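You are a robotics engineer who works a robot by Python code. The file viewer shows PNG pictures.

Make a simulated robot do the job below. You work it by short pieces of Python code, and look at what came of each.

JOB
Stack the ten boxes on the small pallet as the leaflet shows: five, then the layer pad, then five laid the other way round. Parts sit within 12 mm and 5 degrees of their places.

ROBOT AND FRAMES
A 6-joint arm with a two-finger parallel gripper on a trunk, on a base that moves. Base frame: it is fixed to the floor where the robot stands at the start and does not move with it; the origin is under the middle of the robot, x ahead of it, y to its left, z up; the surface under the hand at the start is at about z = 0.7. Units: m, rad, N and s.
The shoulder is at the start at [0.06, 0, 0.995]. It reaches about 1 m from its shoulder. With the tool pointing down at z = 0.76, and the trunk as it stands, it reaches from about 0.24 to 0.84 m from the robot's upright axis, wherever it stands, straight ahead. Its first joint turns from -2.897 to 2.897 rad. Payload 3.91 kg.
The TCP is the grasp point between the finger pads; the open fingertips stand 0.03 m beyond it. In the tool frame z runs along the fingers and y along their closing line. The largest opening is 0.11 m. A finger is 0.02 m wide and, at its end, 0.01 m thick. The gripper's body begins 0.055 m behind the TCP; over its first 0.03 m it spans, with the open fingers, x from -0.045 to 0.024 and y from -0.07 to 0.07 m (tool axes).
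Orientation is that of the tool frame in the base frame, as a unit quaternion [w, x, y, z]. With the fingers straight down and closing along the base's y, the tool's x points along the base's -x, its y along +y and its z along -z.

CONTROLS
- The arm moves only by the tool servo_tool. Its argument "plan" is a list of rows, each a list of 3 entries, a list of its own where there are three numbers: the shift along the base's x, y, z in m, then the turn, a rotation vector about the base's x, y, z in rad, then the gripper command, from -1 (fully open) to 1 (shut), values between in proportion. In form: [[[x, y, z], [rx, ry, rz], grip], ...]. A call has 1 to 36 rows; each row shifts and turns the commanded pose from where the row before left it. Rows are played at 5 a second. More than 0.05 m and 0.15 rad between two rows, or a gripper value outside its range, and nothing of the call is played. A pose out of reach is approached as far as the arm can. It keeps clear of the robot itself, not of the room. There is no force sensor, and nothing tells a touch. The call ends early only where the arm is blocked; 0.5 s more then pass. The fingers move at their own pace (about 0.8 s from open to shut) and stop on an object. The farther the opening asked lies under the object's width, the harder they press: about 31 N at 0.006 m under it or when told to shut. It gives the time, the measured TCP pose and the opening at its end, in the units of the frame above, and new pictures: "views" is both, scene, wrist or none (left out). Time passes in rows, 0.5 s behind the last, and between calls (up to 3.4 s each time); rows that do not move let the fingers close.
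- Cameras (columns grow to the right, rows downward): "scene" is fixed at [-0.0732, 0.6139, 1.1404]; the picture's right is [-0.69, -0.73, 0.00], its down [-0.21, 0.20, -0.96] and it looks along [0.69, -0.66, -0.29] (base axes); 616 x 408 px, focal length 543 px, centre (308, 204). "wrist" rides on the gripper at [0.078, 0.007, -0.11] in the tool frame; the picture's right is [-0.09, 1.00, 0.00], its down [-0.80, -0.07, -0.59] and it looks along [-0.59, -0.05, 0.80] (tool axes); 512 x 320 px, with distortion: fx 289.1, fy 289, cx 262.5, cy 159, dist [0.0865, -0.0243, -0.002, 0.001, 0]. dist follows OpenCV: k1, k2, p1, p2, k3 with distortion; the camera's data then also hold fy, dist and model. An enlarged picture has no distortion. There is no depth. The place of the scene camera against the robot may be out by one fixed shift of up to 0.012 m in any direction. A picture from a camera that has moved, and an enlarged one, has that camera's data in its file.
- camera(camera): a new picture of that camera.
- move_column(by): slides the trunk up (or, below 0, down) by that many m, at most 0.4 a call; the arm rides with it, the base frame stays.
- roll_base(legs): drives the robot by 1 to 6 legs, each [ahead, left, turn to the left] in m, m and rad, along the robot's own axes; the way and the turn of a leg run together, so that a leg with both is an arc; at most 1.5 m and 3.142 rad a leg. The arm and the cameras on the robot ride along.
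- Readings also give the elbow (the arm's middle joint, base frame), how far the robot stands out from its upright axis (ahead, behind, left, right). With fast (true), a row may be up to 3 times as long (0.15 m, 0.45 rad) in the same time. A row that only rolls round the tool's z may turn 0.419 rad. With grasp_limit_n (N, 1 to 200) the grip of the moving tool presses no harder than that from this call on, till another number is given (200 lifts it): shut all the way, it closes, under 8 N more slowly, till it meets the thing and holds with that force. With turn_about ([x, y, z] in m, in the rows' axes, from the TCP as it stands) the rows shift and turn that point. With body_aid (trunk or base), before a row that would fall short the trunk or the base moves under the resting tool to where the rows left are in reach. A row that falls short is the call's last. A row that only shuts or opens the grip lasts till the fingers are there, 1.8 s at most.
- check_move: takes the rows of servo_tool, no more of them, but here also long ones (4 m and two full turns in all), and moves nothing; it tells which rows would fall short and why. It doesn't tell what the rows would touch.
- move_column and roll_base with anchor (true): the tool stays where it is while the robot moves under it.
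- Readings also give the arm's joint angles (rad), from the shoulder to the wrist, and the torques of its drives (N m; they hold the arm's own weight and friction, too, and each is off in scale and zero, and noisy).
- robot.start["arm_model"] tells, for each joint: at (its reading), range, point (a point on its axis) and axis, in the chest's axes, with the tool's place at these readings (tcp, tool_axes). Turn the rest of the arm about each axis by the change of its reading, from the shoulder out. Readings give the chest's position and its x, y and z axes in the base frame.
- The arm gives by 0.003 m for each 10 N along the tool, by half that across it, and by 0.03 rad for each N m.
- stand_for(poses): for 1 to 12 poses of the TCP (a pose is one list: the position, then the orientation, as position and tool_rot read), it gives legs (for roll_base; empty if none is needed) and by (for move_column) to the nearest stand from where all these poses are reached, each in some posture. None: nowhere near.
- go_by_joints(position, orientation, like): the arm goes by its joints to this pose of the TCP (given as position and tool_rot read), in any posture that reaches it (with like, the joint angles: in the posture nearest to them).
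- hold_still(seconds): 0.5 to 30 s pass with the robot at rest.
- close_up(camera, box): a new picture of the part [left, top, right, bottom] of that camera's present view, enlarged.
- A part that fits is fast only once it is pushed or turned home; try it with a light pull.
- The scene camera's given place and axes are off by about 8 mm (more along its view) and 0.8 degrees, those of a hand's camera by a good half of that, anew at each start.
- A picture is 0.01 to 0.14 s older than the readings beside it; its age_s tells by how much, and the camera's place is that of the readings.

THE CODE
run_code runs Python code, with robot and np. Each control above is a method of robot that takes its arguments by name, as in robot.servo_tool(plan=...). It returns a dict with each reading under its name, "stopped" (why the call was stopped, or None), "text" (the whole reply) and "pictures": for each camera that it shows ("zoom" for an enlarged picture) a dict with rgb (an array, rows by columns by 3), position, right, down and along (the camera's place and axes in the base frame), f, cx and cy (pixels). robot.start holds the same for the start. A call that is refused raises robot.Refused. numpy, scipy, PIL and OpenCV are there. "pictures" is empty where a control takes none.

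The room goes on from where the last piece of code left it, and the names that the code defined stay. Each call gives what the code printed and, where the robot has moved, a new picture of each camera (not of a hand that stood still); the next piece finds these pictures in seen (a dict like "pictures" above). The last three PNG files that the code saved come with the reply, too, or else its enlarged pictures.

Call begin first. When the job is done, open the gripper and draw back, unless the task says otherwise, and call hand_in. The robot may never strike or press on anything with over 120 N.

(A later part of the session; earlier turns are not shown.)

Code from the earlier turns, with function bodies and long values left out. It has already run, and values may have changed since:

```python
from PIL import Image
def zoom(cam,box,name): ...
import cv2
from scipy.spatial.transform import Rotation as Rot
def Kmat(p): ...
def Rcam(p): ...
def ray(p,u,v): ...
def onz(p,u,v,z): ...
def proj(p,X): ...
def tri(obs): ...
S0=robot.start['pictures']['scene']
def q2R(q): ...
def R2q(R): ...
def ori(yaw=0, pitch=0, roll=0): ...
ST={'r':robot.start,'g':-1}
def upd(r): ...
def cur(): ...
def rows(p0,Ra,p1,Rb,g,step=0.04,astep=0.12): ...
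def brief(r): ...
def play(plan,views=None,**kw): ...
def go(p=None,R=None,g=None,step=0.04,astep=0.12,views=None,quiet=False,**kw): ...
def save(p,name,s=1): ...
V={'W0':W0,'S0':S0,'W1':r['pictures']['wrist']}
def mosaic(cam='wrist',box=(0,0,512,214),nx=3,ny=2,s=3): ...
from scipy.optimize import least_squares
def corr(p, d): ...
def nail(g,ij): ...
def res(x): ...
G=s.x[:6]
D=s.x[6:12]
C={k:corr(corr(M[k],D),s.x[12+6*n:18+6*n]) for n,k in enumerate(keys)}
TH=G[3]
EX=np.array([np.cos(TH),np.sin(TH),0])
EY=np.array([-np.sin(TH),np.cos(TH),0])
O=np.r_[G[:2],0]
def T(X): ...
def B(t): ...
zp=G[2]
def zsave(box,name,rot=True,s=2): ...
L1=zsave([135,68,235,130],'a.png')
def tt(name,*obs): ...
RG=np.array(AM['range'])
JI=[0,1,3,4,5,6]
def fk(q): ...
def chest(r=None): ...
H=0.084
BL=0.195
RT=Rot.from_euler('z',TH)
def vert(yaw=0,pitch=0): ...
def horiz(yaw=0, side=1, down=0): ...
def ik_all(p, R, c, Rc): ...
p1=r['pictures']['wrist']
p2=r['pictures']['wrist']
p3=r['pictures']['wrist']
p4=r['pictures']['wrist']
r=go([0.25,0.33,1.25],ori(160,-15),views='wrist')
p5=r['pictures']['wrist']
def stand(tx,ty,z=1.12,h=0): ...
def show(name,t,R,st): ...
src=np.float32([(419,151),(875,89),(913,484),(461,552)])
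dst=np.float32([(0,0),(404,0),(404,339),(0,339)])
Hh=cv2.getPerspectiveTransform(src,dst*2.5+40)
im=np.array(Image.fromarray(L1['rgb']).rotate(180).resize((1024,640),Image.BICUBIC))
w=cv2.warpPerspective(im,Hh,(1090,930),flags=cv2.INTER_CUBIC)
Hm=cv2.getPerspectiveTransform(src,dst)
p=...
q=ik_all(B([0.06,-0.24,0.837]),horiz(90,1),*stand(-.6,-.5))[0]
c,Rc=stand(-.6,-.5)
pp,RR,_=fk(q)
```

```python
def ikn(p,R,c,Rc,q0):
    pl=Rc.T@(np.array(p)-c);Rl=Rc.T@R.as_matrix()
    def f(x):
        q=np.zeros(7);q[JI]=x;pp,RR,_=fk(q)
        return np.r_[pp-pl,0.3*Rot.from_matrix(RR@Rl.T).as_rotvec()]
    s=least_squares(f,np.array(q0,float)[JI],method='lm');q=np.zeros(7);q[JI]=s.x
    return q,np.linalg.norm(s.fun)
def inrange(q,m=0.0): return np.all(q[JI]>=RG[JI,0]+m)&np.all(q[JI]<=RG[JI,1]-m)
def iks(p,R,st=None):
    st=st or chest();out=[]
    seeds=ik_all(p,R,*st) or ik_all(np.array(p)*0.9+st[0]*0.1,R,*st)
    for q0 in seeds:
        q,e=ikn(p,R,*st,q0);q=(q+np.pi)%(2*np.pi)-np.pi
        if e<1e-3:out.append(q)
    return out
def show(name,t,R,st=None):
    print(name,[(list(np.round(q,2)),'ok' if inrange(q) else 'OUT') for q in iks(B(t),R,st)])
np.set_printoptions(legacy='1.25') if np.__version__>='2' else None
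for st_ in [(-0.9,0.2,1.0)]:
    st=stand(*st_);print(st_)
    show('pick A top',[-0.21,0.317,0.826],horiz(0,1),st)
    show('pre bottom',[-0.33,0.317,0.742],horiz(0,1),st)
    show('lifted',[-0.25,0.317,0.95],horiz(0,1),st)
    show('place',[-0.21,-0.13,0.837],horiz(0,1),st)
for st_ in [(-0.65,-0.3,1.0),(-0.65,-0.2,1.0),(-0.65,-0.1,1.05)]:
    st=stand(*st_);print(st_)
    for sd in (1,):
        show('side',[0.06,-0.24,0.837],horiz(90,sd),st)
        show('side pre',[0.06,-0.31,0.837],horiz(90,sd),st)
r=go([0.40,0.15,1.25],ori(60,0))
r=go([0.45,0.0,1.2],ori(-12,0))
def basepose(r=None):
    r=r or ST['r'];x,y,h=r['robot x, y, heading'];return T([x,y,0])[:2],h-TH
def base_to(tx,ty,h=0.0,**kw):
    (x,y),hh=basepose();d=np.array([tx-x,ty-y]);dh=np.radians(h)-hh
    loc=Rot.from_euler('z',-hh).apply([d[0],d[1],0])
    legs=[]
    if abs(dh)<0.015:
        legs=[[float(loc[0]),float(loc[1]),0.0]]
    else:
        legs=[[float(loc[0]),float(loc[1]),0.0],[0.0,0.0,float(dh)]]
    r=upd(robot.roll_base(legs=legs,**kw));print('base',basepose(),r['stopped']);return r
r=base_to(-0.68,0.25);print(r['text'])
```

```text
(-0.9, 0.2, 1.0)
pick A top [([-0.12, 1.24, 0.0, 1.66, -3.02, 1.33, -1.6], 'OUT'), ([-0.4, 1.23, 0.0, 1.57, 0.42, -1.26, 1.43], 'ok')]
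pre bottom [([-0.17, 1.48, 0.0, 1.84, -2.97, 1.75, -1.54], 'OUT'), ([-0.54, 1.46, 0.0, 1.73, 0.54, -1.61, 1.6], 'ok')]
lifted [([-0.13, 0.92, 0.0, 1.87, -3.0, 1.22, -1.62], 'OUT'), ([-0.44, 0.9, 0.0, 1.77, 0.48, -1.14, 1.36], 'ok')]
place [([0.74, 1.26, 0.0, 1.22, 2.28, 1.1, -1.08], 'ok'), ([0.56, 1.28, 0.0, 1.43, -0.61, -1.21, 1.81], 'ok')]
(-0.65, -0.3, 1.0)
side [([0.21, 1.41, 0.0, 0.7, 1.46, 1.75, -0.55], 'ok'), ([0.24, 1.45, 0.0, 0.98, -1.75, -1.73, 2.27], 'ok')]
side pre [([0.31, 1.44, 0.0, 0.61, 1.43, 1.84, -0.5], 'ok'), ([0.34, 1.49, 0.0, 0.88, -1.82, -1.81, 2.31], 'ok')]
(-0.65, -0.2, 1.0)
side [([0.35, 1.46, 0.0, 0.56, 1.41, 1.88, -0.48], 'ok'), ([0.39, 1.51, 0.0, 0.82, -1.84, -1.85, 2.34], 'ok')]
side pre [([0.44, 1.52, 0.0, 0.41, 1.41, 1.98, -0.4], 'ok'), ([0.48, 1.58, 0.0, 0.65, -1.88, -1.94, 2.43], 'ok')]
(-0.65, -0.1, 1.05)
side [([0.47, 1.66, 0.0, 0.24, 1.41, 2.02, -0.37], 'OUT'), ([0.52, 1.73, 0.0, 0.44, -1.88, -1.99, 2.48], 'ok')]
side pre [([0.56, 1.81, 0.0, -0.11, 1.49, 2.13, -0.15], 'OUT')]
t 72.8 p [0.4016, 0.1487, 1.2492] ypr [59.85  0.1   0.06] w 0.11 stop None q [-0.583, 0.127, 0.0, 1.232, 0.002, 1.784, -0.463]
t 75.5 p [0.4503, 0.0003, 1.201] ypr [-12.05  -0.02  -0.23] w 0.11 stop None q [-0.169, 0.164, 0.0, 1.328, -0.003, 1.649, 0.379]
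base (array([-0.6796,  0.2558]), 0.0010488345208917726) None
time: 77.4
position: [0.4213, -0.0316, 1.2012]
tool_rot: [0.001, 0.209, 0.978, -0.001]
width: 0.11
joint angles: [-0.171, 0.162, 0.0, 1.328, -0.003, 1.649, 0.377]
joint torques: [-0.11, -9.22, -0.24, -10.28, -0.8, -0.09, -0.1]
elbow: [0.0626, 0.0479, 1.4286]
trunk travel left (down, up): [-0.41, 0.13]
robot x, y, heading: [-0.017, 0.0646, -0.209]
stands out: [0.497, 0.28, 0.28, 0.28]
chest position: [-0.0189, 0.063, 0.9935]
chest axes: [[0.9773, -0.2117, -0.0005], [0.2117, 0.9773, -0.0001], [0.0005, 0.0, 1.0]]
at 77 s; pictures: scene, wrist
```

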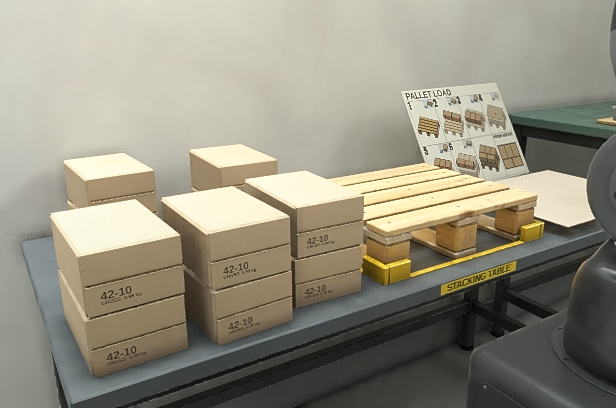

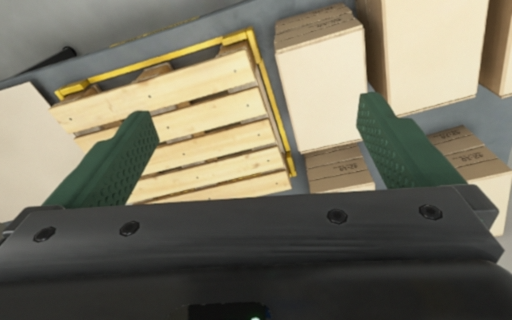

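```python
def look(**kw):
    return corr(mosaic(**kw),D)
def rect_pts(cx,cy,yaw,L=BL,W=0.128):
    c,s=np.cos(np.radians(yaw)),np.sin(np.radians(yaw))
    return np.array([[cx+c*a*L/2-s*b*W/2,cy+s*a*L/2+c*b*W/2] for a,b in [(-1,-1),(1,-1),(1,1),(-1,1)]])
def ortho(p,z,xr,yr,s=2000):
    xs=xr[1]-np.arange(int((xr[1]-xr[0])*s))/s;ys=yr[1]-np.arange(int((yr[1]-yr[0])*s))/s
    X=O+xs[:,None,None]*EX+ys[None,:,None]*EY+np.array([0,0,z])
    c=(X-p['position'])@Rcam(p)
    u=(p['f']*c[...,0]/c[...,2]+p['cx']).astype(np.float32);v=(p['f']*c[...,1]/c[...,2]+p['cy']).astype(np.float32)
    return cv2.remap(p['rgb'],u,v,cv2.INTER_LINEAR)
def top(p,z,xr,yr,name,rects=(),pts=(),s=2000):
    im=ortho(p,z,xr,yr,s).copy()
    px=lambda x,y:(int(round((yr[1]-y)*s)),int(round((xr[1]-x)*s)))
    for x in np.arange(np.ceil(xr[0]*50),xr[1]*50+.01)/50:
        v=px(x,0)[1];cv2.line(im,(0,v),(10,v),(255,0,0));cv2.putText(im,'%d'%round(x*1000),(12,v+4),0,.38,(255,0,0))
    for y in np.arange(np.ceil(yr[0]*50),yr[1]*50+.01)/50:
        u=px(0,y)[0];cv2.line(im,(u,0),(u,10),(255,0,0));cv2.putText(im,'%d'%round(y*1000),(u-12,22),0,.38,(255,0,0))
    for rc in rects:
        P=rect_pts(*rc)
        for i in range(4):
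            a,b=P[i],P[(i+1)%4]
            for t0,t1 in [(0,.12),(.44,.56),(.88,1)]:
                cv2.line(im,px(*(a+(b-a)*t0)),px(*(a+(b-a)*t1)),(0,0,255),1)
    for q in pts: cv2.circle(im,px(*q),9,(255,0,255),1)
    Image.fromarray(im).save(name);return im
NAILS=[(G[4]*(i-2),G[5]*(j-1)) for i in range(5) for j in range(3)]
r=go(B([-0.13,0.25,1.13]),vert(0,5));P=look()
top(P,zp,(-0.22,0.2),(-0.05,0.25),'a.png',pts=NAILS,rects=[(0,0,0,.339,.404)])
top(P,.868,(-0.24,0.2),(0.2,0.7),'b.png',rects=[(-0.0755,0.3165,-1.3)]);
```

```text
t 78.7 p [0.5174, -0.0572, 1.1298] ypr [-11.96   4.92  -0.29] w 0.11 stop None q [-0.124, 0.459, 0.0, 1.162, 0.005, 1.609, 0.12]
at 79 s; pictures: scene, wrist, a.png, b.png
```

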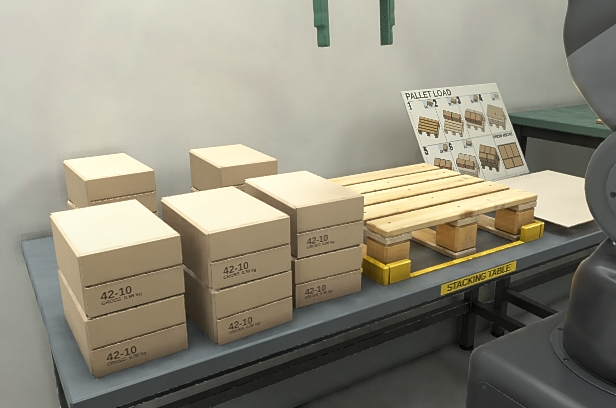

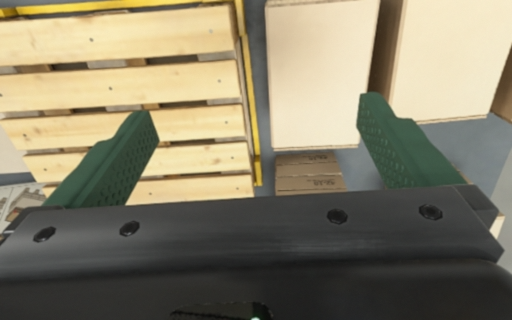

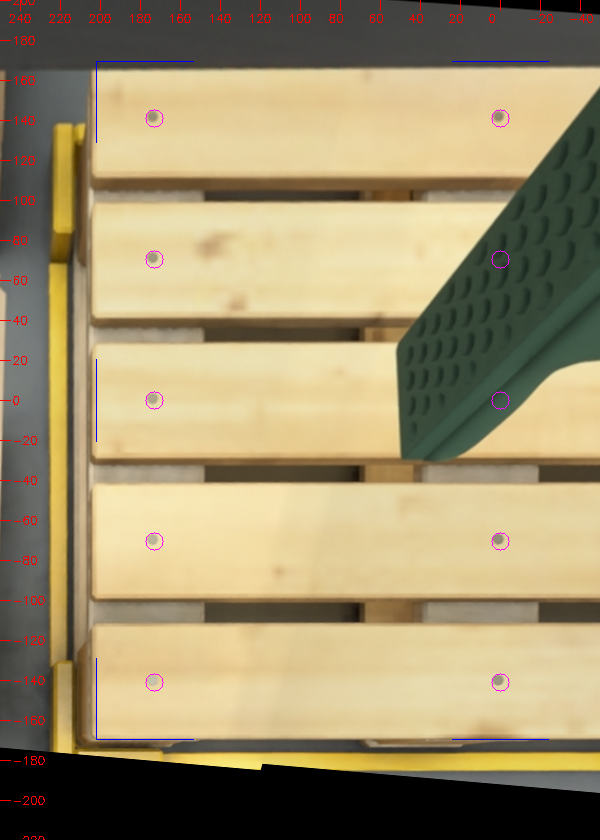

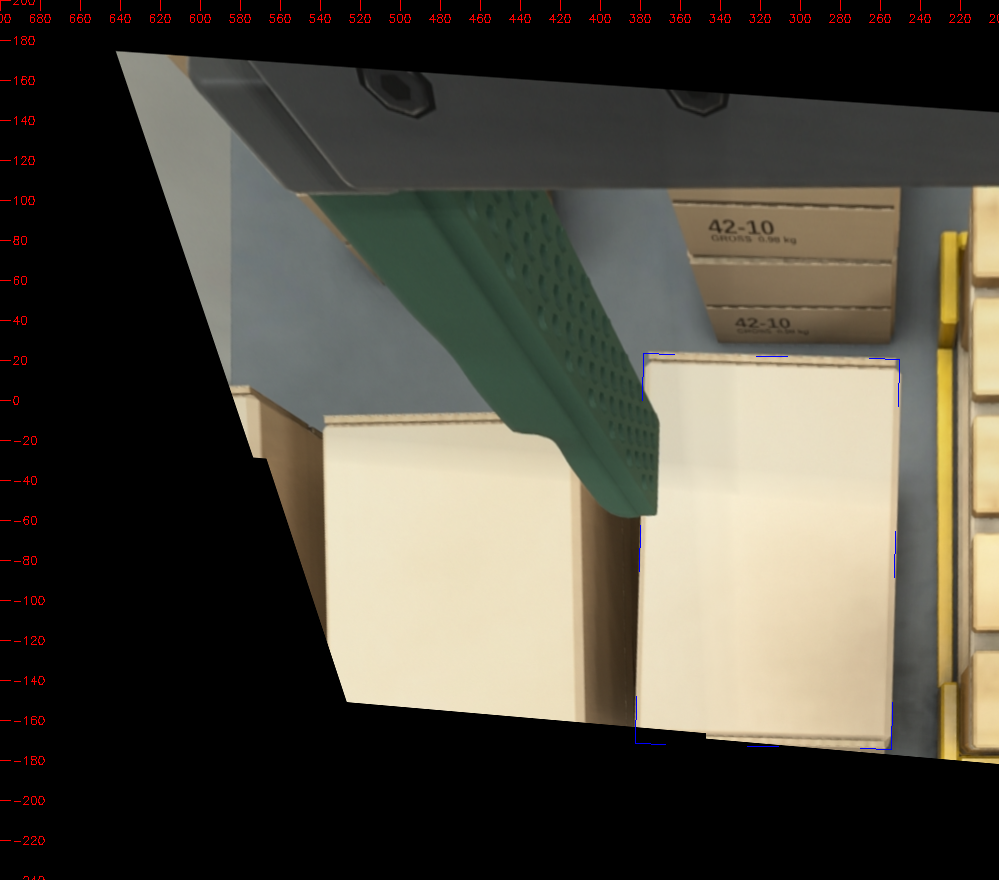

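```python
def gw(w): return float(np.clip(1-2*w/0.11,-1,1))
def tgo(t,R=None,**kw):
    r=go(B(t),R,quiet=True,**kw);tb(r);return r
def tb(r=None):
    r=r or ST['r'];R=RT.inv()*q2R(r['tool_rot']);m=R.as_matrix()
    print('T',T(r['position']),'z',np.round(m[:,2],3),'y',np.round(m[:,1],3),'w',r['width'],'q',np.round(r['joint angles'],2),r['stopped'] or '')
def tpos(): return T(ST['r']['position'])
tgo([0.055,0.314,0.96],vert(0),g=gw(0.08))
tgo([0.055,0.314,0.839],vert(0),step=0.02)
s1=zoom('scene',[200,100,400,240],'a.png')
```

```text
T [0.0565 0.3159 0.9612] z [-0.002  0.004 -1.   ] y [0.    1.    0.004] w 0.0801 q [-0.19  0.98  0.    0.76  0.    1.4   0.18] 
T [0.0534 0.3155 0.8363] z [ 0.002  0.    -1.   ] y [0. 1. 0.] w 0.0801 q [-0.19  1.1   0.    0.88 -0.    1.16  0.19]
at 83 s; pictures: scene, wrist, a.png
```

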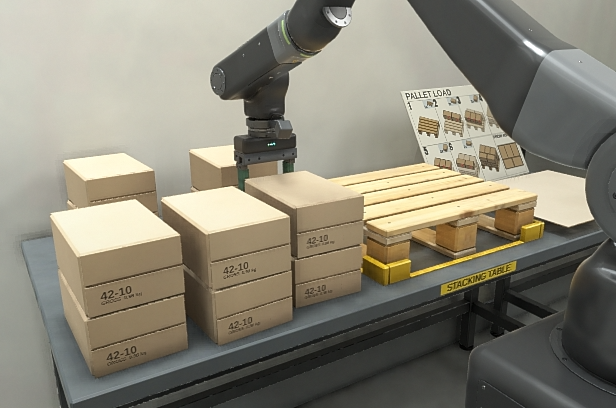

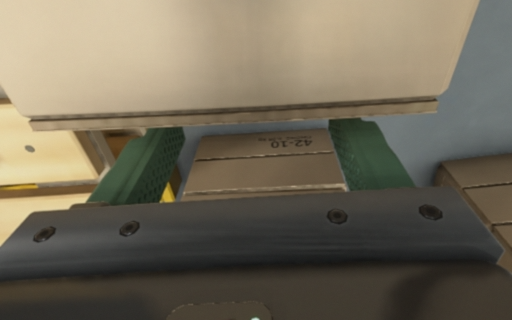

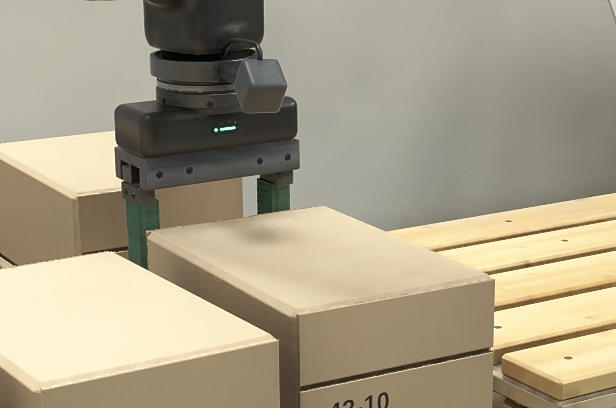

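```python
EST={}
def est_reset():
    EST['p']=np.array(ST['r']['position']);EST['R']=q2R(ST['r']['tool_rot']);EST['t']=ST['r']['time']
def go(p=None,R=None,g=None,step=0.04,astep=0.12,views=None,quiet=False,**kw):
    if EST.get('t')!=ST['r']['time']:est_reset()
    p0,Ra=EST['p'],EST['R']
    if p is None:p=p0
    if R is None:R=Ra
    p=np.array(p,float)
    if g is not None:ST['g']=g
    r=play(rows(p0,Ra,p,R,ST['g'],step,astep),views,**kw)
    pm,Rm=cur();e=pm-p;er=(Rm*R.inv()).as_rotvec()
    if r['stopped'] or np.linalg.norm(e)>0.005 or np.linalg.norm(er)>0.015:
        print('  off by',RT.inv().apply(e),RT.inv().apply(er));est_reset()
    else:
        EST['p']=p+0.35*e;EST['R']=Rot.from_rotvec(0.35*er)*R;EST['t']=r['time']
    if not quiet:brief(r)
    return r
tgo([0.033-0.06,0.314,0.839],vert(0),step=0.007)
s1=zoom('scene',[200,100,440,320],'a.png')
tgo([-0.012,0.314,0.839],step=0.01)
tgo([-0.012,0.314,0.96])
tgo([-0.2,0.32,1.10],vert(0,5),g=-1);P=look()
top(P,.868,(-0.28,0.06),(0.2,0.6),'b.png',rects=[(-0.135,0.315,0)]);
```

```text
T [-0.0266  0.313   0.8389] z [ 0.002  0.    -1.   ] y [0. 1. 0.] w 0.0801 q [-0.21  0.94  0.    1.22 -0.    0.98  0.21] 
T [-0.014   0.3132  0.8401] z [-0.002 -0.002 -1.   ] y [-0.002  1.    -0.002] w 0.0801 q [-0.21  0.97  0.    1.16 -0.    1.01  0.2 ] 
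T [-0.0111  0.3143  0.9613] z [-0.002 -0.002 -1.   ] y [-0.002  1.    -0.002] w 0.0801 q [-0.21  0.82  0.    1.06 -0.    1.26  0.21] 
T [-0.2004  0.3194  1.1001] z [-0.089  0.003 -0.996] y [-0.001  1.     0.003] w 0.1102 q [-0.3   0.33  0.    1.41  0.03  1.48  0.29]
at 90 s; pictures: scene, wrist, a.png, b.png
```

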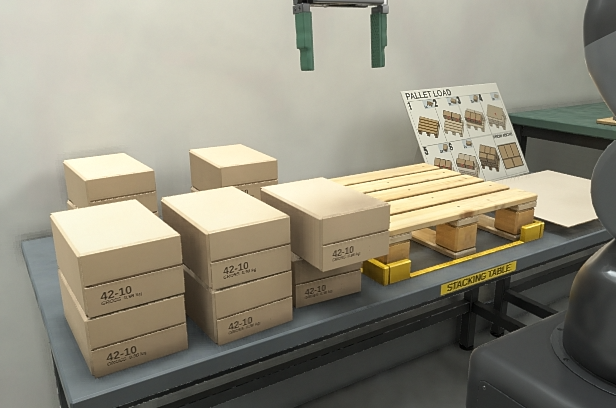

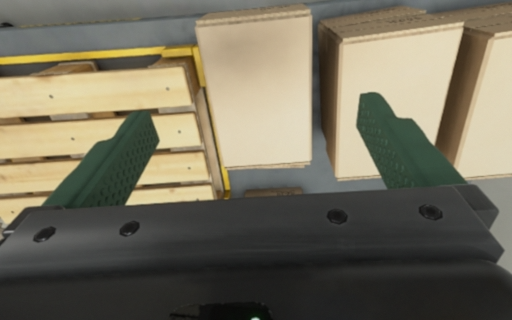

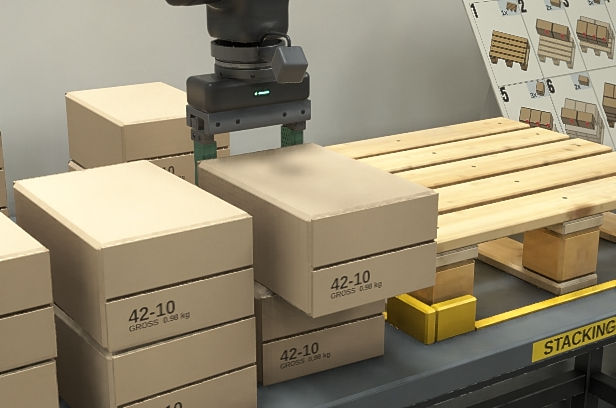

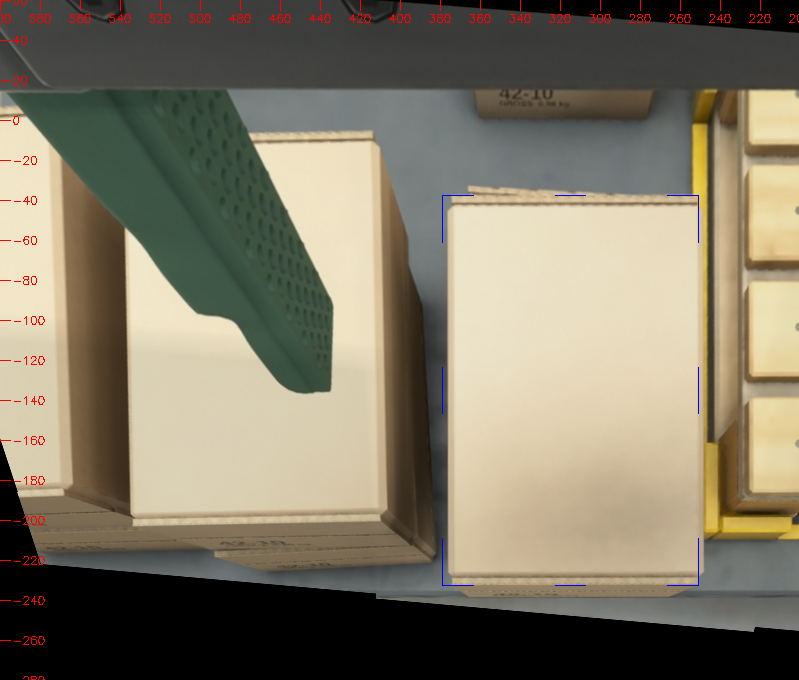

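```python
X,e=tri([(S0,401,92),(corr(V['W2'],D),511,160)]);print('leaflet top',T(X),e)
for st_ in [(-0.87,0.52,0.994),(-0.85,0.55,0.994)]:
    st=stand(*st_);print(st_)
    show('pick A top',[-0.22,0.3125,0.826],horiz(0,1),st)
    show('pre',[-0.30,0.3125,0.826],horiz(0,1),st)
    show('pre bottom',[-0.34,0.317,0.742],horiz(0,1),st)
    show('lifted',[-0.25,0.317,0.95],horiz(0,1),st)
    show('via',[-0.36,0.30,1.0],horiz(0,1),st)
r=base_to(-0.87,0.54)
def byj(t,R,pick=lambda q:q[5]>0):
    qs=[q for q in iks(B(t),R) if inrange(q) and pick(q)]
    assert qs,iks(B(t),R)
    r=upd(robot.go_by_joints(position=[float(x) for x in B(t)],orientation=[float(x) for x in R2q(R)],like=[float(x) for x in qs[0]]));tb(r);return r
tgo([-0.45,0.35,1.08],vert(0,0))
byj([-0.36,0.31,1.0],horiz(0,1))
```

```text
leaflet top [ 0.2564 -0.1918  1.0045] [array([3.7, 1.1]), array([10.1, -2.7])]
(-0.87, 0.52, 0.994)
pick A top [([0.61, 1.21, 0.0, 1.55, 2.49, 1.26, -1.34], 'ok'), ([0.36, 1.23, 0.0, 1.71, -0.36, -1.38, 1.64], 'ok')]
pre [([0.73, 1.2, 0.0, 1.73, 2.4, 1.41, -1.43], 'ok'), ([0.44, 1.23, 0.0, 1.92, -0.44, -1.57, 1.57], 'ok')]
pre bottom [([0.79, 1.43, 0.0, 1.69, 2.35, 1.55, -1.55], 'ok'), ([0.48, 1.46, 0.0, 1.88, -0.49, -1.75, 1.48], 'ok')]
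lifted [([0.64, 0.88, 0.0, 1.72, 2.42, 1.14, -1.22], 'ok'), ([0.37, 0.91, 0.0, 1.89, -0.39, -1.25, 1.7], 'ok')]
via [([0.85, 0.68, 0.0, 1.92, 2.21, 1.22, -1.15], 'ok'), ([0.57, 0.72, 0.0, 2.16, -0.58, -1.35, 1.72], 'ok')]
(-0.85, 0.55, 0.994)
pick A top [([0.69, 1.21, 0.0, 1.55, 2.41, 1.27, -1.32], 'ok'), ([0.44, 1.23, 0.0, 1.73, -0.45, -1.41, 1.65], 'ok')]
pre [([0.81, 1.19, 0.0, 1.71, 2.31, 1.41, -1.4], 'ok'), ([0.55, 1.23, 0.0, 1.93, -0.55, -1.58, 1.57], 'ok')]
pre bottom [([0.88, 1.42, 0.0, 1.67, 2.26, 1.54, -1.53], 'ok'), ([0.6, 1.46, 0.0, 1.89, -0.61, -1.74, 1.45], 'ok')]
lifted [([0.72, 0.88, 0.0, 1.71, 2.34, 1.16, -1.18], 'ok'), ([0.47, 0.91, 0.0, 1.91, -0.49, -1.28, 1.72], 'ok')]
via [([0.94, 0.68, 0.0, 1.9, 2.12, 1.25, -1.1], 'ok'), ([0.69, 0.72, 0.0, 2.15, -0.71, -1.37, 1.74], 'ok')]
base (array([-0.8704,  0.5355]), -0.002951165479108231) None
T [-0.4506  0.3491  1.079 ] z [ 0.002 -0.002 -1.   ] y [-0.002  1.    -0.002] w 0.1102 q [ 0.32  0.26  0.    1.56 -0.    1.31 -0.32] 
T [-0.3602  0.3095  0.9997] z [ 1.    -0.003 -0.003] y [0.003 0.001 1.   ] w 0.1102 q [ 0.86  0.68  0.    1.92  2.21  1.22 -1.14]
at 98 s; pictures: scene, wrist
```

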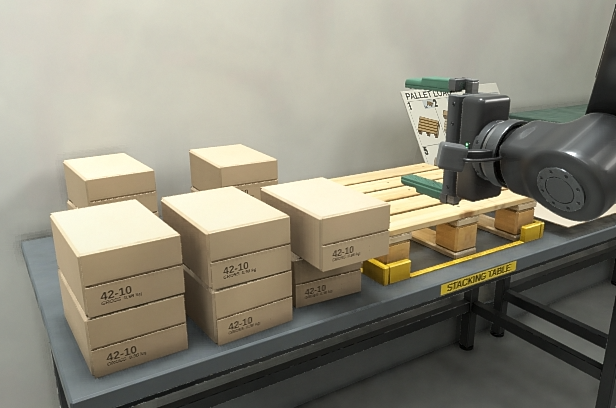

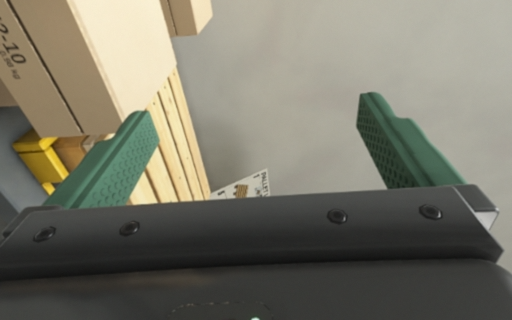

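```python
tgo([-0.29,0.3125,0.826],horiz(0,1),step=0.03)
P=look()
def box_pts(cx,cy,yaw,z0,L=BL,W=0.128):
    P=rect_pts(cx,cy,yaw,L,W);return np.array([B([x,y,z]) for z in (z0,z0+H) for x,y in P])
def overlay(p,boxes,name,s=1):
    im=p['rgb'].copy()
    for b in boxes:
        uv=proj(p,box_pts(*b))
        for i,j in [(0,1),(1,2),(2,3),(3,0),(4,5),(5,6),(6,7),(7,4),(0,4),(1,5),(2,6),(3,7)]:
            cv2.line(im,tuple(np.round(uv[i]).astype(int).tolist()),tuple(np.round(uv[j]).astype(int).tolist()),(0,0,255),1)
    Image.fromarray(im).save(name)
overlay(P,[(-0.135,0.3125,0,0.784)],'a.png')
s1=zoom('scene',[230,130,530,330],'b.png')
```

```text
T [-0.2885  0.3133  0.8263] z [1.    0.005 0.   ] y [-0.    -0.007  1.   ] w 0.1102 q [ 0.74  1.19  0.    1.68  2.38  1.38 -1.38]
at 101 s; pictures: scene, wrist, a.png, b.png
```

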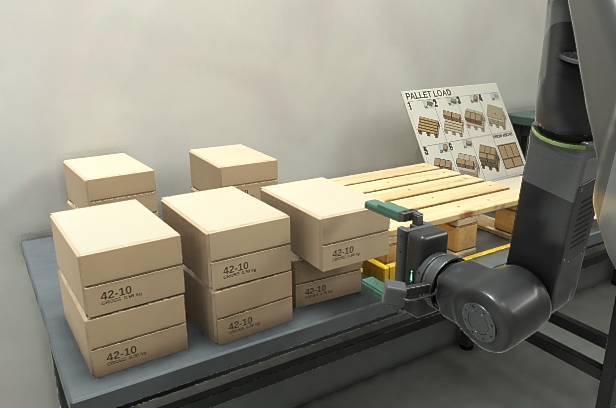

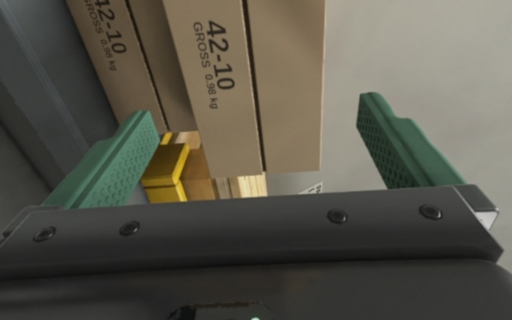

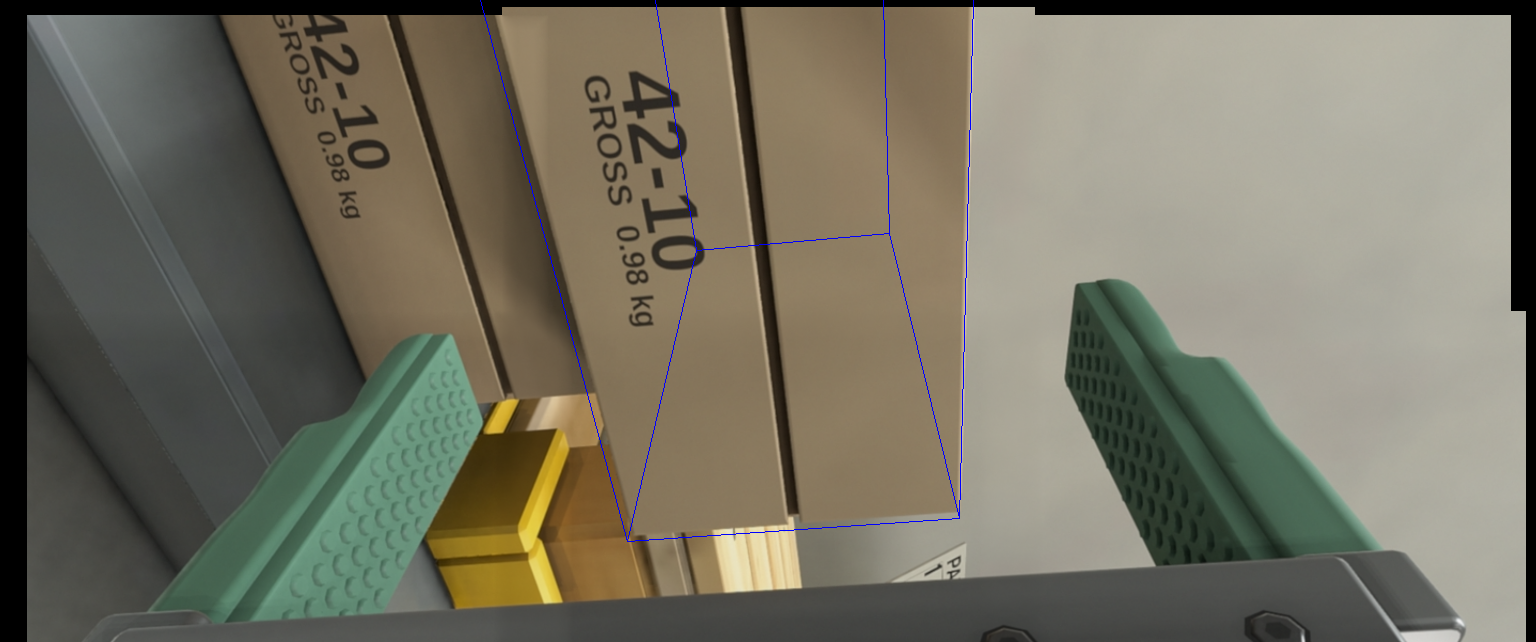

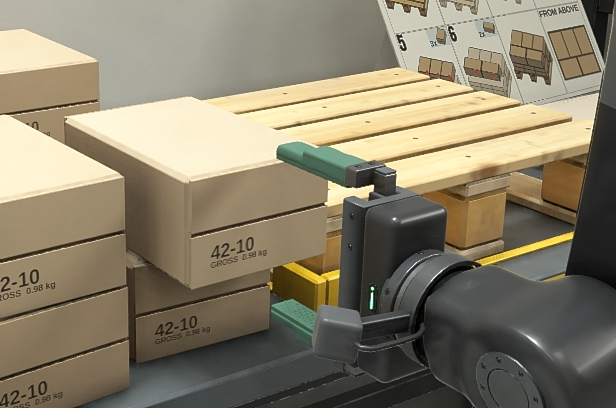

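```python
def grip(g,n=1,**kw):
    ST['g']=g
    keep=EST.get('t')==ST['r']['time']
    r=play([[[0,0,0],[0,0,0],float(g)]]*n,**kw)
    if keep:EST['t']=r['time']
    tb(r);return r
tgo([-0.2205,0.3125,0.826],horiz(0,1),step=0.012)
grip(1,2)
tgo([-0.2205,0.3125,0.846],step=0.005)
P=look();overlay(P,[(-0.135,0.3125,0,0.804)],'a.png')
s1=zoom('scene',[230,130,530,330],'b.png');print(ST['r']['joint torques'])
```

```text
T [-0.2222  0.3119  0.8276] z [1.    0.005 0.   ] y [-0.    -0.007  1.   ] w 0.1102 q [ 0.65  1.21  0.    1.53  2.45  1.26 -1.31] 
T [-0.221   0.3121  0.8275] z [1.    0.001 0.003] y [-0.003 -0.001  1.   ] w 0.0836 q [ 0.64  1.21  0.    1.53  2.46  1.26 -1.32] 
T [-0.2205  0.3108  0.8445] z [ 1.     0.003 -0.013] y [ 0.013 -0.002  1.   ] w 0.087 q [ 0.64  1.16  0.    1.55  2.45  1.22 -1.3 ] 
[0.84, -27.83, -0.23, -6.19, 1.47, 2.62, -0.09]
at 106 s; pictures: scene, wrist, a.png, b.png
```

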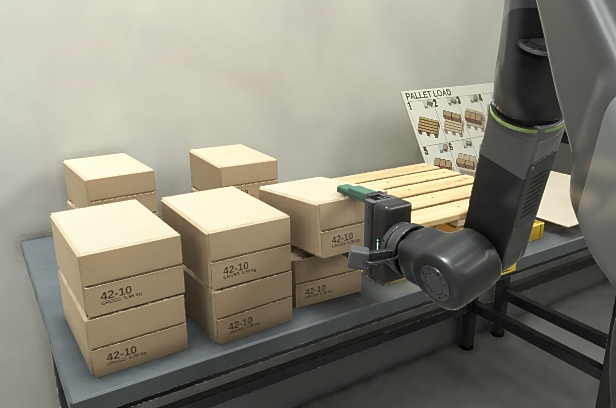

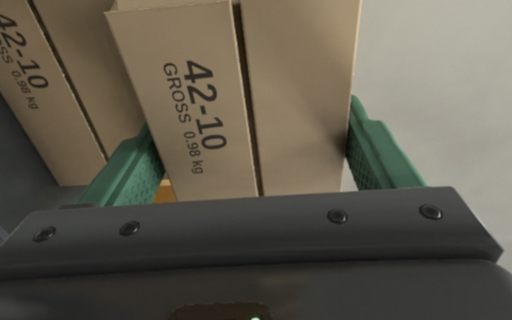

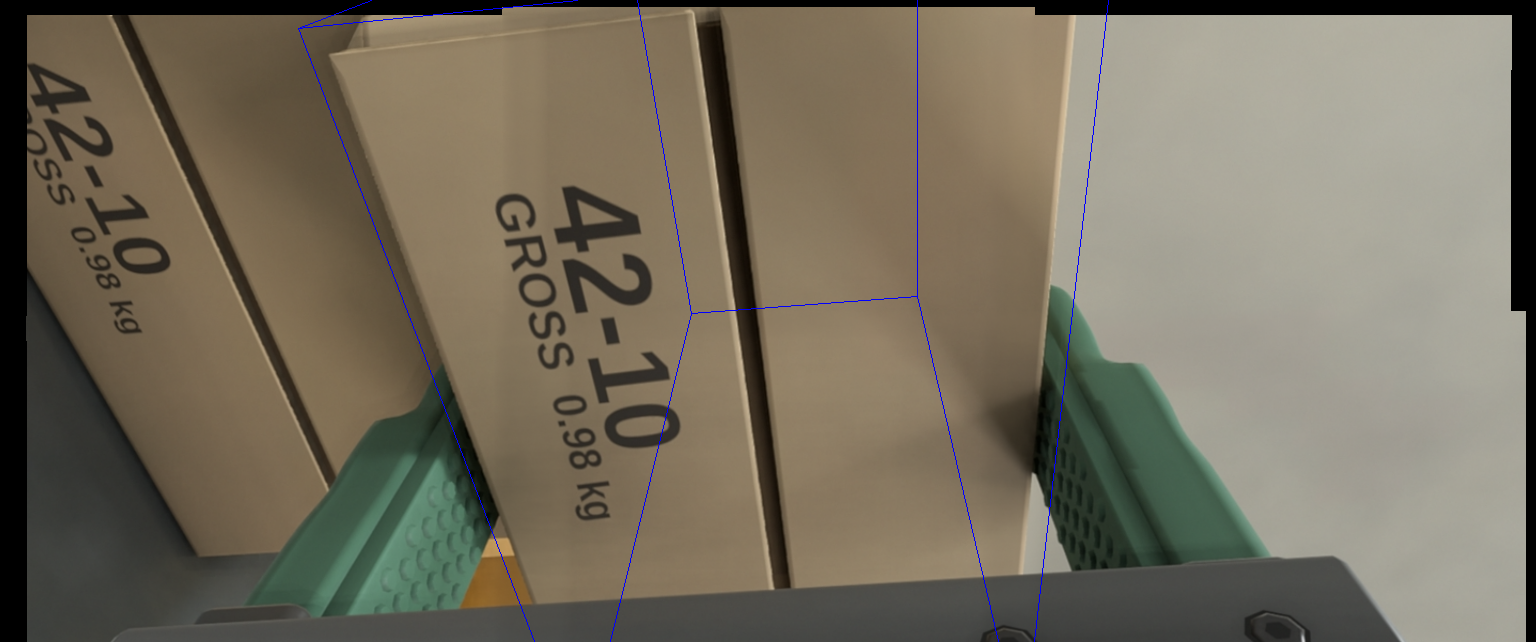

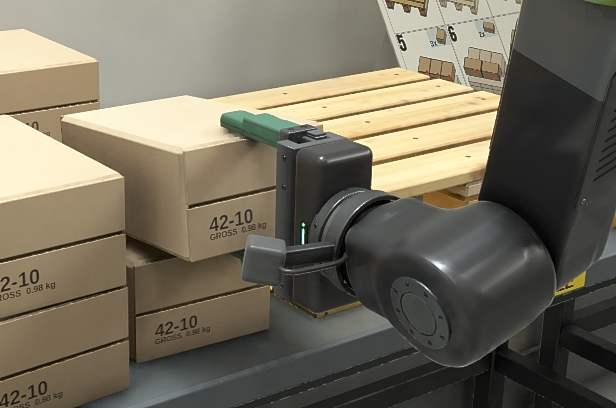

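```python
print(T(onz(C['k'],672,198,.697)),T(onz(C['k'],430,195,.697)),T(onz(C['k'],390,294,.782)),T(onz(C['k'],660,297,.782)))
tgo([-0.2205,0.3125,0.828],horiz(0,1),step=0.005)
tgo([-0.2405,0.3125,0.828],step=0.005)
tgo([-0.2405,0.3125,0.826],step=0.005)
grip(-1,2)
P=look();overlay(P,[(-0.155,0.3125,0,0.784)],'a.png')
s1=zoom('scene',[230,130,530,330],'b.png');print(ST['r']['joint torques'])
```

```text
[-0.1692  0.3847  0.697 ] [-0.1747  0.258   0.697 ] [-0.1742  0.2613  0.782 ] [-0.1685  0.3851  0.782 ]
T [-0.2212  0.3125  0.8293] z [ 1.    -0.     0.008] y [-0.008 -0.001  1.   ] w 0.0844 q [ 0.64  1.21  0.    1.53  2.46  1.26 -1.32] 
T [-0.2391  0.3122  0.8279] z [1.    0.002 0.008] y [-0.008 -0.003  1.   ] w 0.0843 q [ 0.67  1.2   0.    1.58  2.44  1.3  -1.34] 
T [-0.2388  0.3133  0.8266] z [1.    0.002 0.014] y [-0.014 -0.001  1.   ] w 0.084 q [ 0.67  1.21  0.    1.57  2.44  1.31 -1.34] 
T [-0.2415  0.3142  0.826 ] z [ 1.     0.004 -0.   ] y [0. 0. 1.] w 0.11 q [ 0.67  1.2   0.    1.58  2.44  1.29 -1.34] 
[-0.1, -22.57, -0.19, -3.59, 0.8, 1.09, -0.14]
at 111 s; pictures: scene, wrist, a.png, b.png
```

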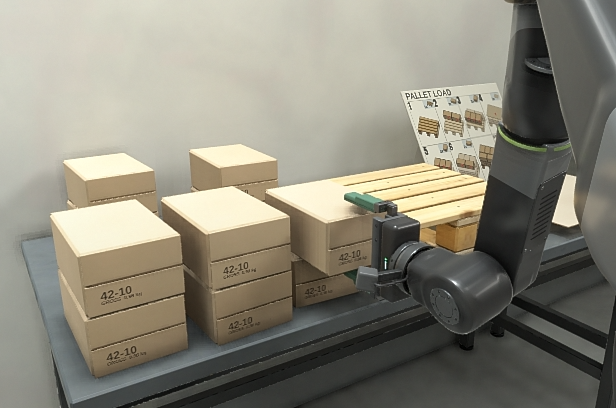

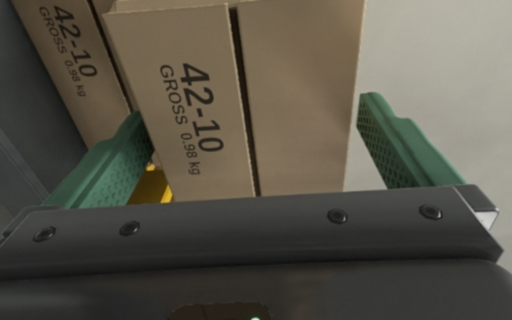

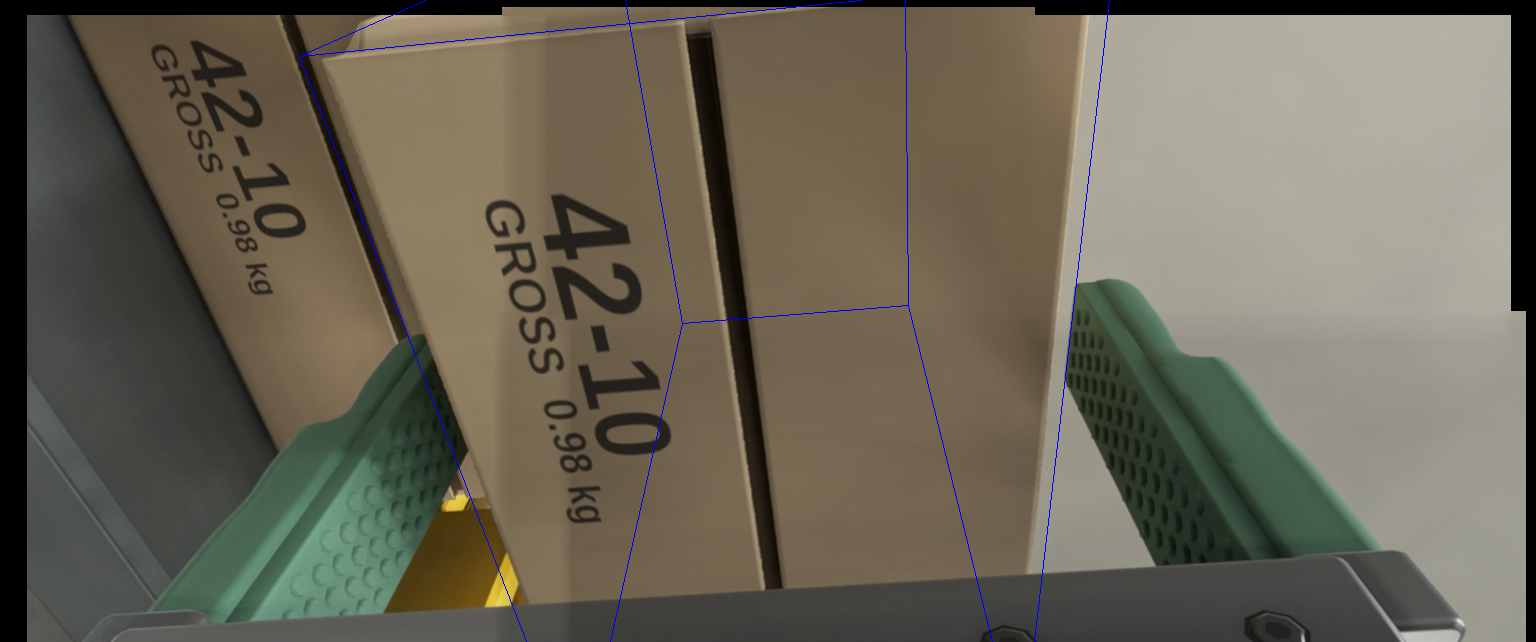

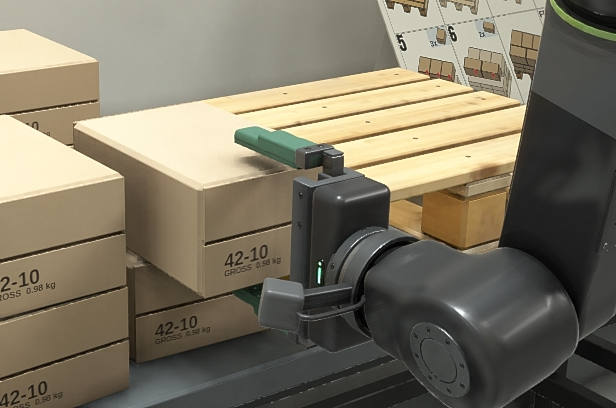

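```python
tgo([-0.212,0.3125,0.826],horiz(0,1),step=0.01)
grip(1,2)
tgo([-0.212,0.3125,0.851],step=0.005)
s1=zoom('scene',[230,130,530,330],'b.png');print(ST['r']['joint torques'])
r=upd(robot.hold_still(seconds=3));tb()
s1=zoom('scene',[230,130,530,330],'c.png');print(ST['r']['joint torques'])
```

```text
T [-0.2104  0.3132  0.8243] z [1.    0.003 0.001] y [-0.001 -0.001  1.   ] w 0.11 q [ 0.63  1.22  0.    1.51  2.47  1.24 -1.31] 
T [-0.2114  0.312   0.8259] z [1.    0.003 0.001] y [-0.001 -0.001  1.   ] w 0.0836 q [ 0.63  1.21  0.    1.51  2.47  1.24 -1.31] 
T [-0.2123  0.3136  0.8517] z [ 1.     0.004 -0.004] y [ 0.004 -0.004  1.   ] w 0.0838 q [ 0.63  1.15  0.    1.54  2.46  1.21 -1.29] 
[0.02, -29.28, -0.27, -6.84, 1.74, 3.46, -0.12]
T [-0.2124  0.3136  0.8514] z [ 1.     0.004 -0.004] y [ 0.004 -0.004  1.   ] w 0.0838 q [ 0.63  1.15  0.    1.54  2.46  1.21 -1.29] 
[0.23, -29.14, -0.24, -7.04, 1.69, 3.48, -0.08]
at 119 s; pictures: scene, wrist, b.png, c.png
```

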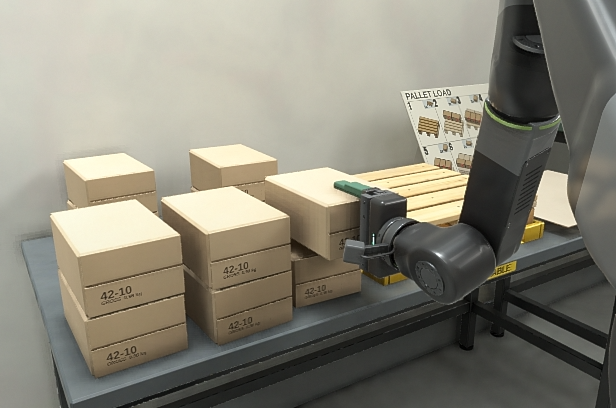

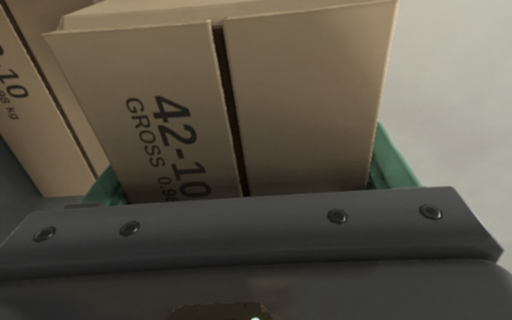

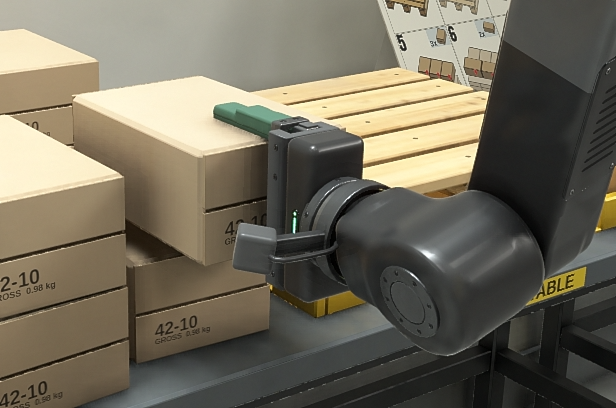

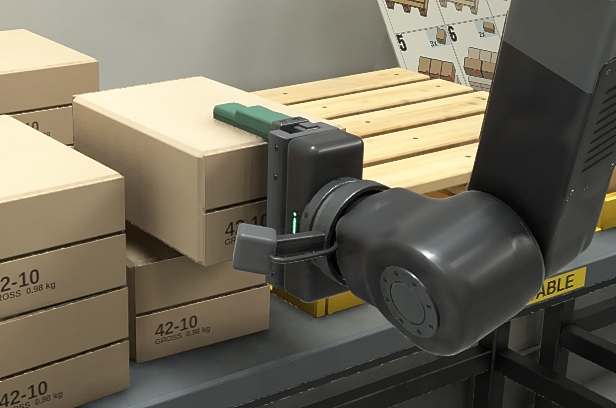

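```python
def pathchk(wps,st=None,q=None,n=8):
    st=st or chest();q=np.array(ST['r']['joint angles']) if q is None else q
    for (t0,Ra),(t1,Rb) in zip(wps[:-1],wps[1:]):
        for s in np.linspace(0,1,n+1)[1:]:
            t=np.array(t0)*(1-s)+np.array(t1)*s;R=Rot.from_rotvec((Rb*Ra.inv()).as_rotvec()*s)*Ra
            q,e=ikn(B(t),R,*st,q)
            if e>1e-3 or not inrange(q,0.03) or abs(q[5])<0.25:print('  BAD',t,np.round(q,2),e)
        pts=[T(st[0]+st[1]@x) for x in fk(q)[2]]
        print(' ',t1,np.round(q,2),'elbow',np.round(pts[2],2),'j6',np.round(pts[4],3))
    return q
tgo([-0.22,0.3125,0.90],horiz(0,1),step=0.015)
tgo([-0.25,0.3125,0.96],horiz(0,1),step=0.02)
r=base_to(-0.87,0.0);tb()
q=pathchk([(tpos(),horiz(0,1)),([-0.14,0.09,0.96],horiz(90,1))])
q=pathchk([([0.07,-0.24,0.96],horiz(90,1)),([0.07,-0.238,0.837],horiz(90,1)),([0.07,-0.33,0.837],horiz(90,1)),([0.05,-0.33,1.0],horiz(90,1))],stand(-0.66,-0.33,0.994),q)
```

```text
T [-0.2196  0.3118  0.8993] z [ 1.    -0.008  0.001] y [-0.001  0.003  1.   ] w 0.0838 q [ 0.64  1.03  0.    1.6   2.44  1.17 -1.25] 
T [-0.2508  0.3106  0.9615] z [ 1.    -0.008  0.001] y [-0.001  0.003  1.   ] w 0.0838 q [ 0.68  0.86  0.    1.69  2.38  1.12 -1.18] 
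base (array([-0.8707,  0.0132]), -0.0009511654791082291) None
T [-0.2493 -0.2184  0.9597] z [ 1.    -0.009  0.001] y [-0.001  0.003  1.   ] w 0.0838 q [ 0.68  0.86  0.    1.69  2.38  1.13 -1.18] 
  [-0.14, 0.09, 0.96] [ 0.18  1.2   0.    0.73  1.51  1.74 -0.37] elbow [-0.43 -0.06  1.2 ] j6 [-0.14  -0.115  0.96 ]
  [0.07, -0.238, 0.837] [ 0.16  1.42  0.    0.65  1.49  1.71 -0.5 ] elbow [-0.19 -0.4   1.11] j6 [ 0.07  -0.443  0.837]
  [0.07, -0.33, 0.837] [ 0.29  1.46  0.    0.54  1.45  1.83 -0.45] elbow [-0.2  -0.45  1.09] j6 [ 0.07  -0.535  0.837]
  [0.05, -0.33, 1.0] [ 0.3   1.15  0.    0.72  1.48  1.86 -0.31] elbow [-0.24 -0.44  1.22] j6 [ 0.05  -0.535  1.   ]
at 125 s; pictures: scene, wrist
```

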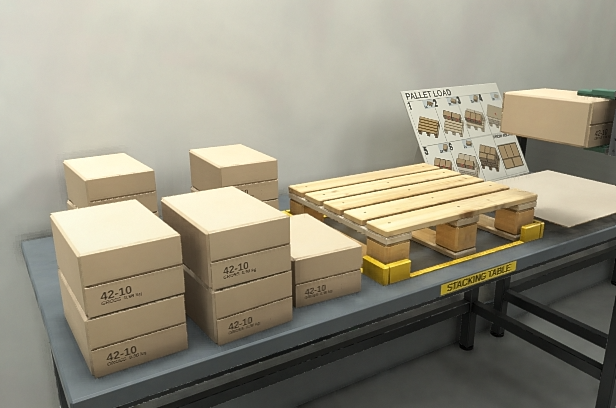

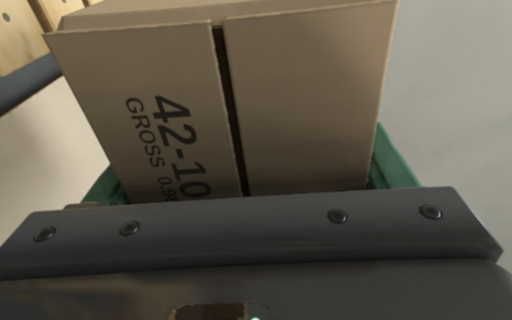

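```python
tgo([-0.14,0.09,0.96],horiz(90,1),step=0.02,astep=0.06)
r=base_to(-0.68,-0.33);tb()
tgo([0.07,-0.238,0.87],horiz(90,1),step=0.015)
s1=zoom('scene',[340,80,616,260],'a.png')
```

```text
T [-0.1432  0.0907  0.9595] z [0.005 1.    0.   ] y [-0.003 -0.     1.   ] w 0.0838 q [ 0.18  1.19  0.    0.75  1.51  1.73 -0.38] 
base (array([-0.6839, -0.3432]), -0.007951165479108235) None
T [ 0.0455 -0.2635  0.96  ] z [ 0.011  1.    -0.   ] y [ 0. -0.  1.] w 0.0838 q [ 0.18  1.19  0.    0.75  1.51  1.73 -0.38] 
T [ 0.0689 -0.2376  0.8684] z [-0.     1.     0.003] y [ 0.    -0.003  1.   ] w 0.0838 q [ 0.13  1.39  0.    0.6   1.52  1.7  -0.42]
at 136 s; pictures: scene, wrist, a.png
```

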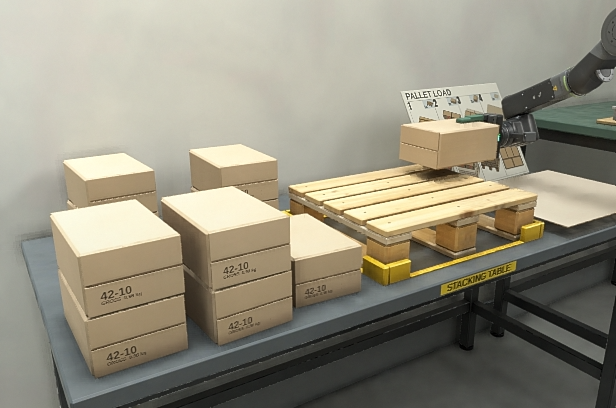

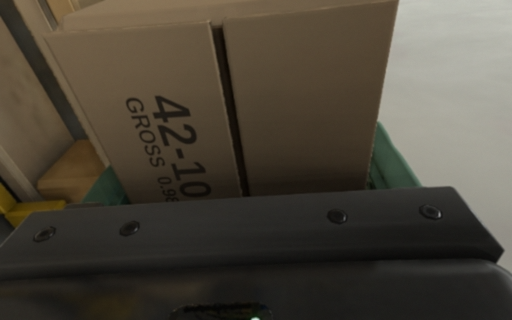

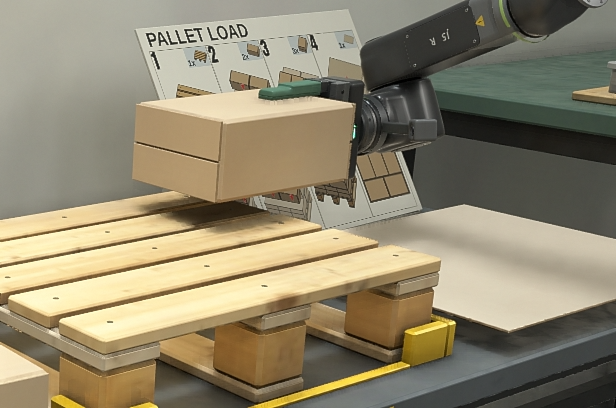

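```python
print(ST['r']['joint torques'])
for z in (0.845,0.840,0.837,0.835):
    tgo([0.07,-0.238,z],horiz(90,1),step=0.006);print(ST['r']['joint torques'])
s1=zoom('scene',[380,100,560,220],'a.png')
```

```text
[0.56, -35.92, -0.21, -10.6, 3.28, 1.39, -0.13]
T [ 0.0694 -0.2387  0.8439] z [-0.     1.     0.003] y [ 0.    -0.003  1.   ] w 0.0838 q [ 0.13  1.44  0.    0.57  1.51  1.7  -0.44] 
[0.14, -35.43, -0.34, -10.77, 3.29, 1.6, -0.07]
T [ 0.0695 -0.2394  0.839 ] z [-0.     1.     0.003] y [ 0.    -0.003  1.   ] w 0.0838 q [ 0.14  1.44  0.    0.56  1.51  1.7  -0.45] 
[0.8, -35.82, -0.15, -10.29, 3.23, 1.61, -0.13]
T [ 0.0684 -0.2388  0.8372] z [-0.002  1.     0.003] y [ 0.002 -0.003  1.   ] w 0.0837 q [ 0.14  1.45  0.    0.56  1.51  1.7  -0.45] 
[-0.2, -32.28, -0.18, -9.62, 2.34, 0.91, -0.11]
T [ 0.0684 -0.239   0.8369] z [-0.002  1.     0.009] y [-0.001 -0.009  1.   ] w 0.0837 q [ 0.14  1.45  0.    0.56  1.52  1.7  -0.44] 
[-0.38, -28.21, -0.2, -8.22, 1.07, 0.18, -0.37]
at 139 s; pictures: scene, wrist, a.png
```

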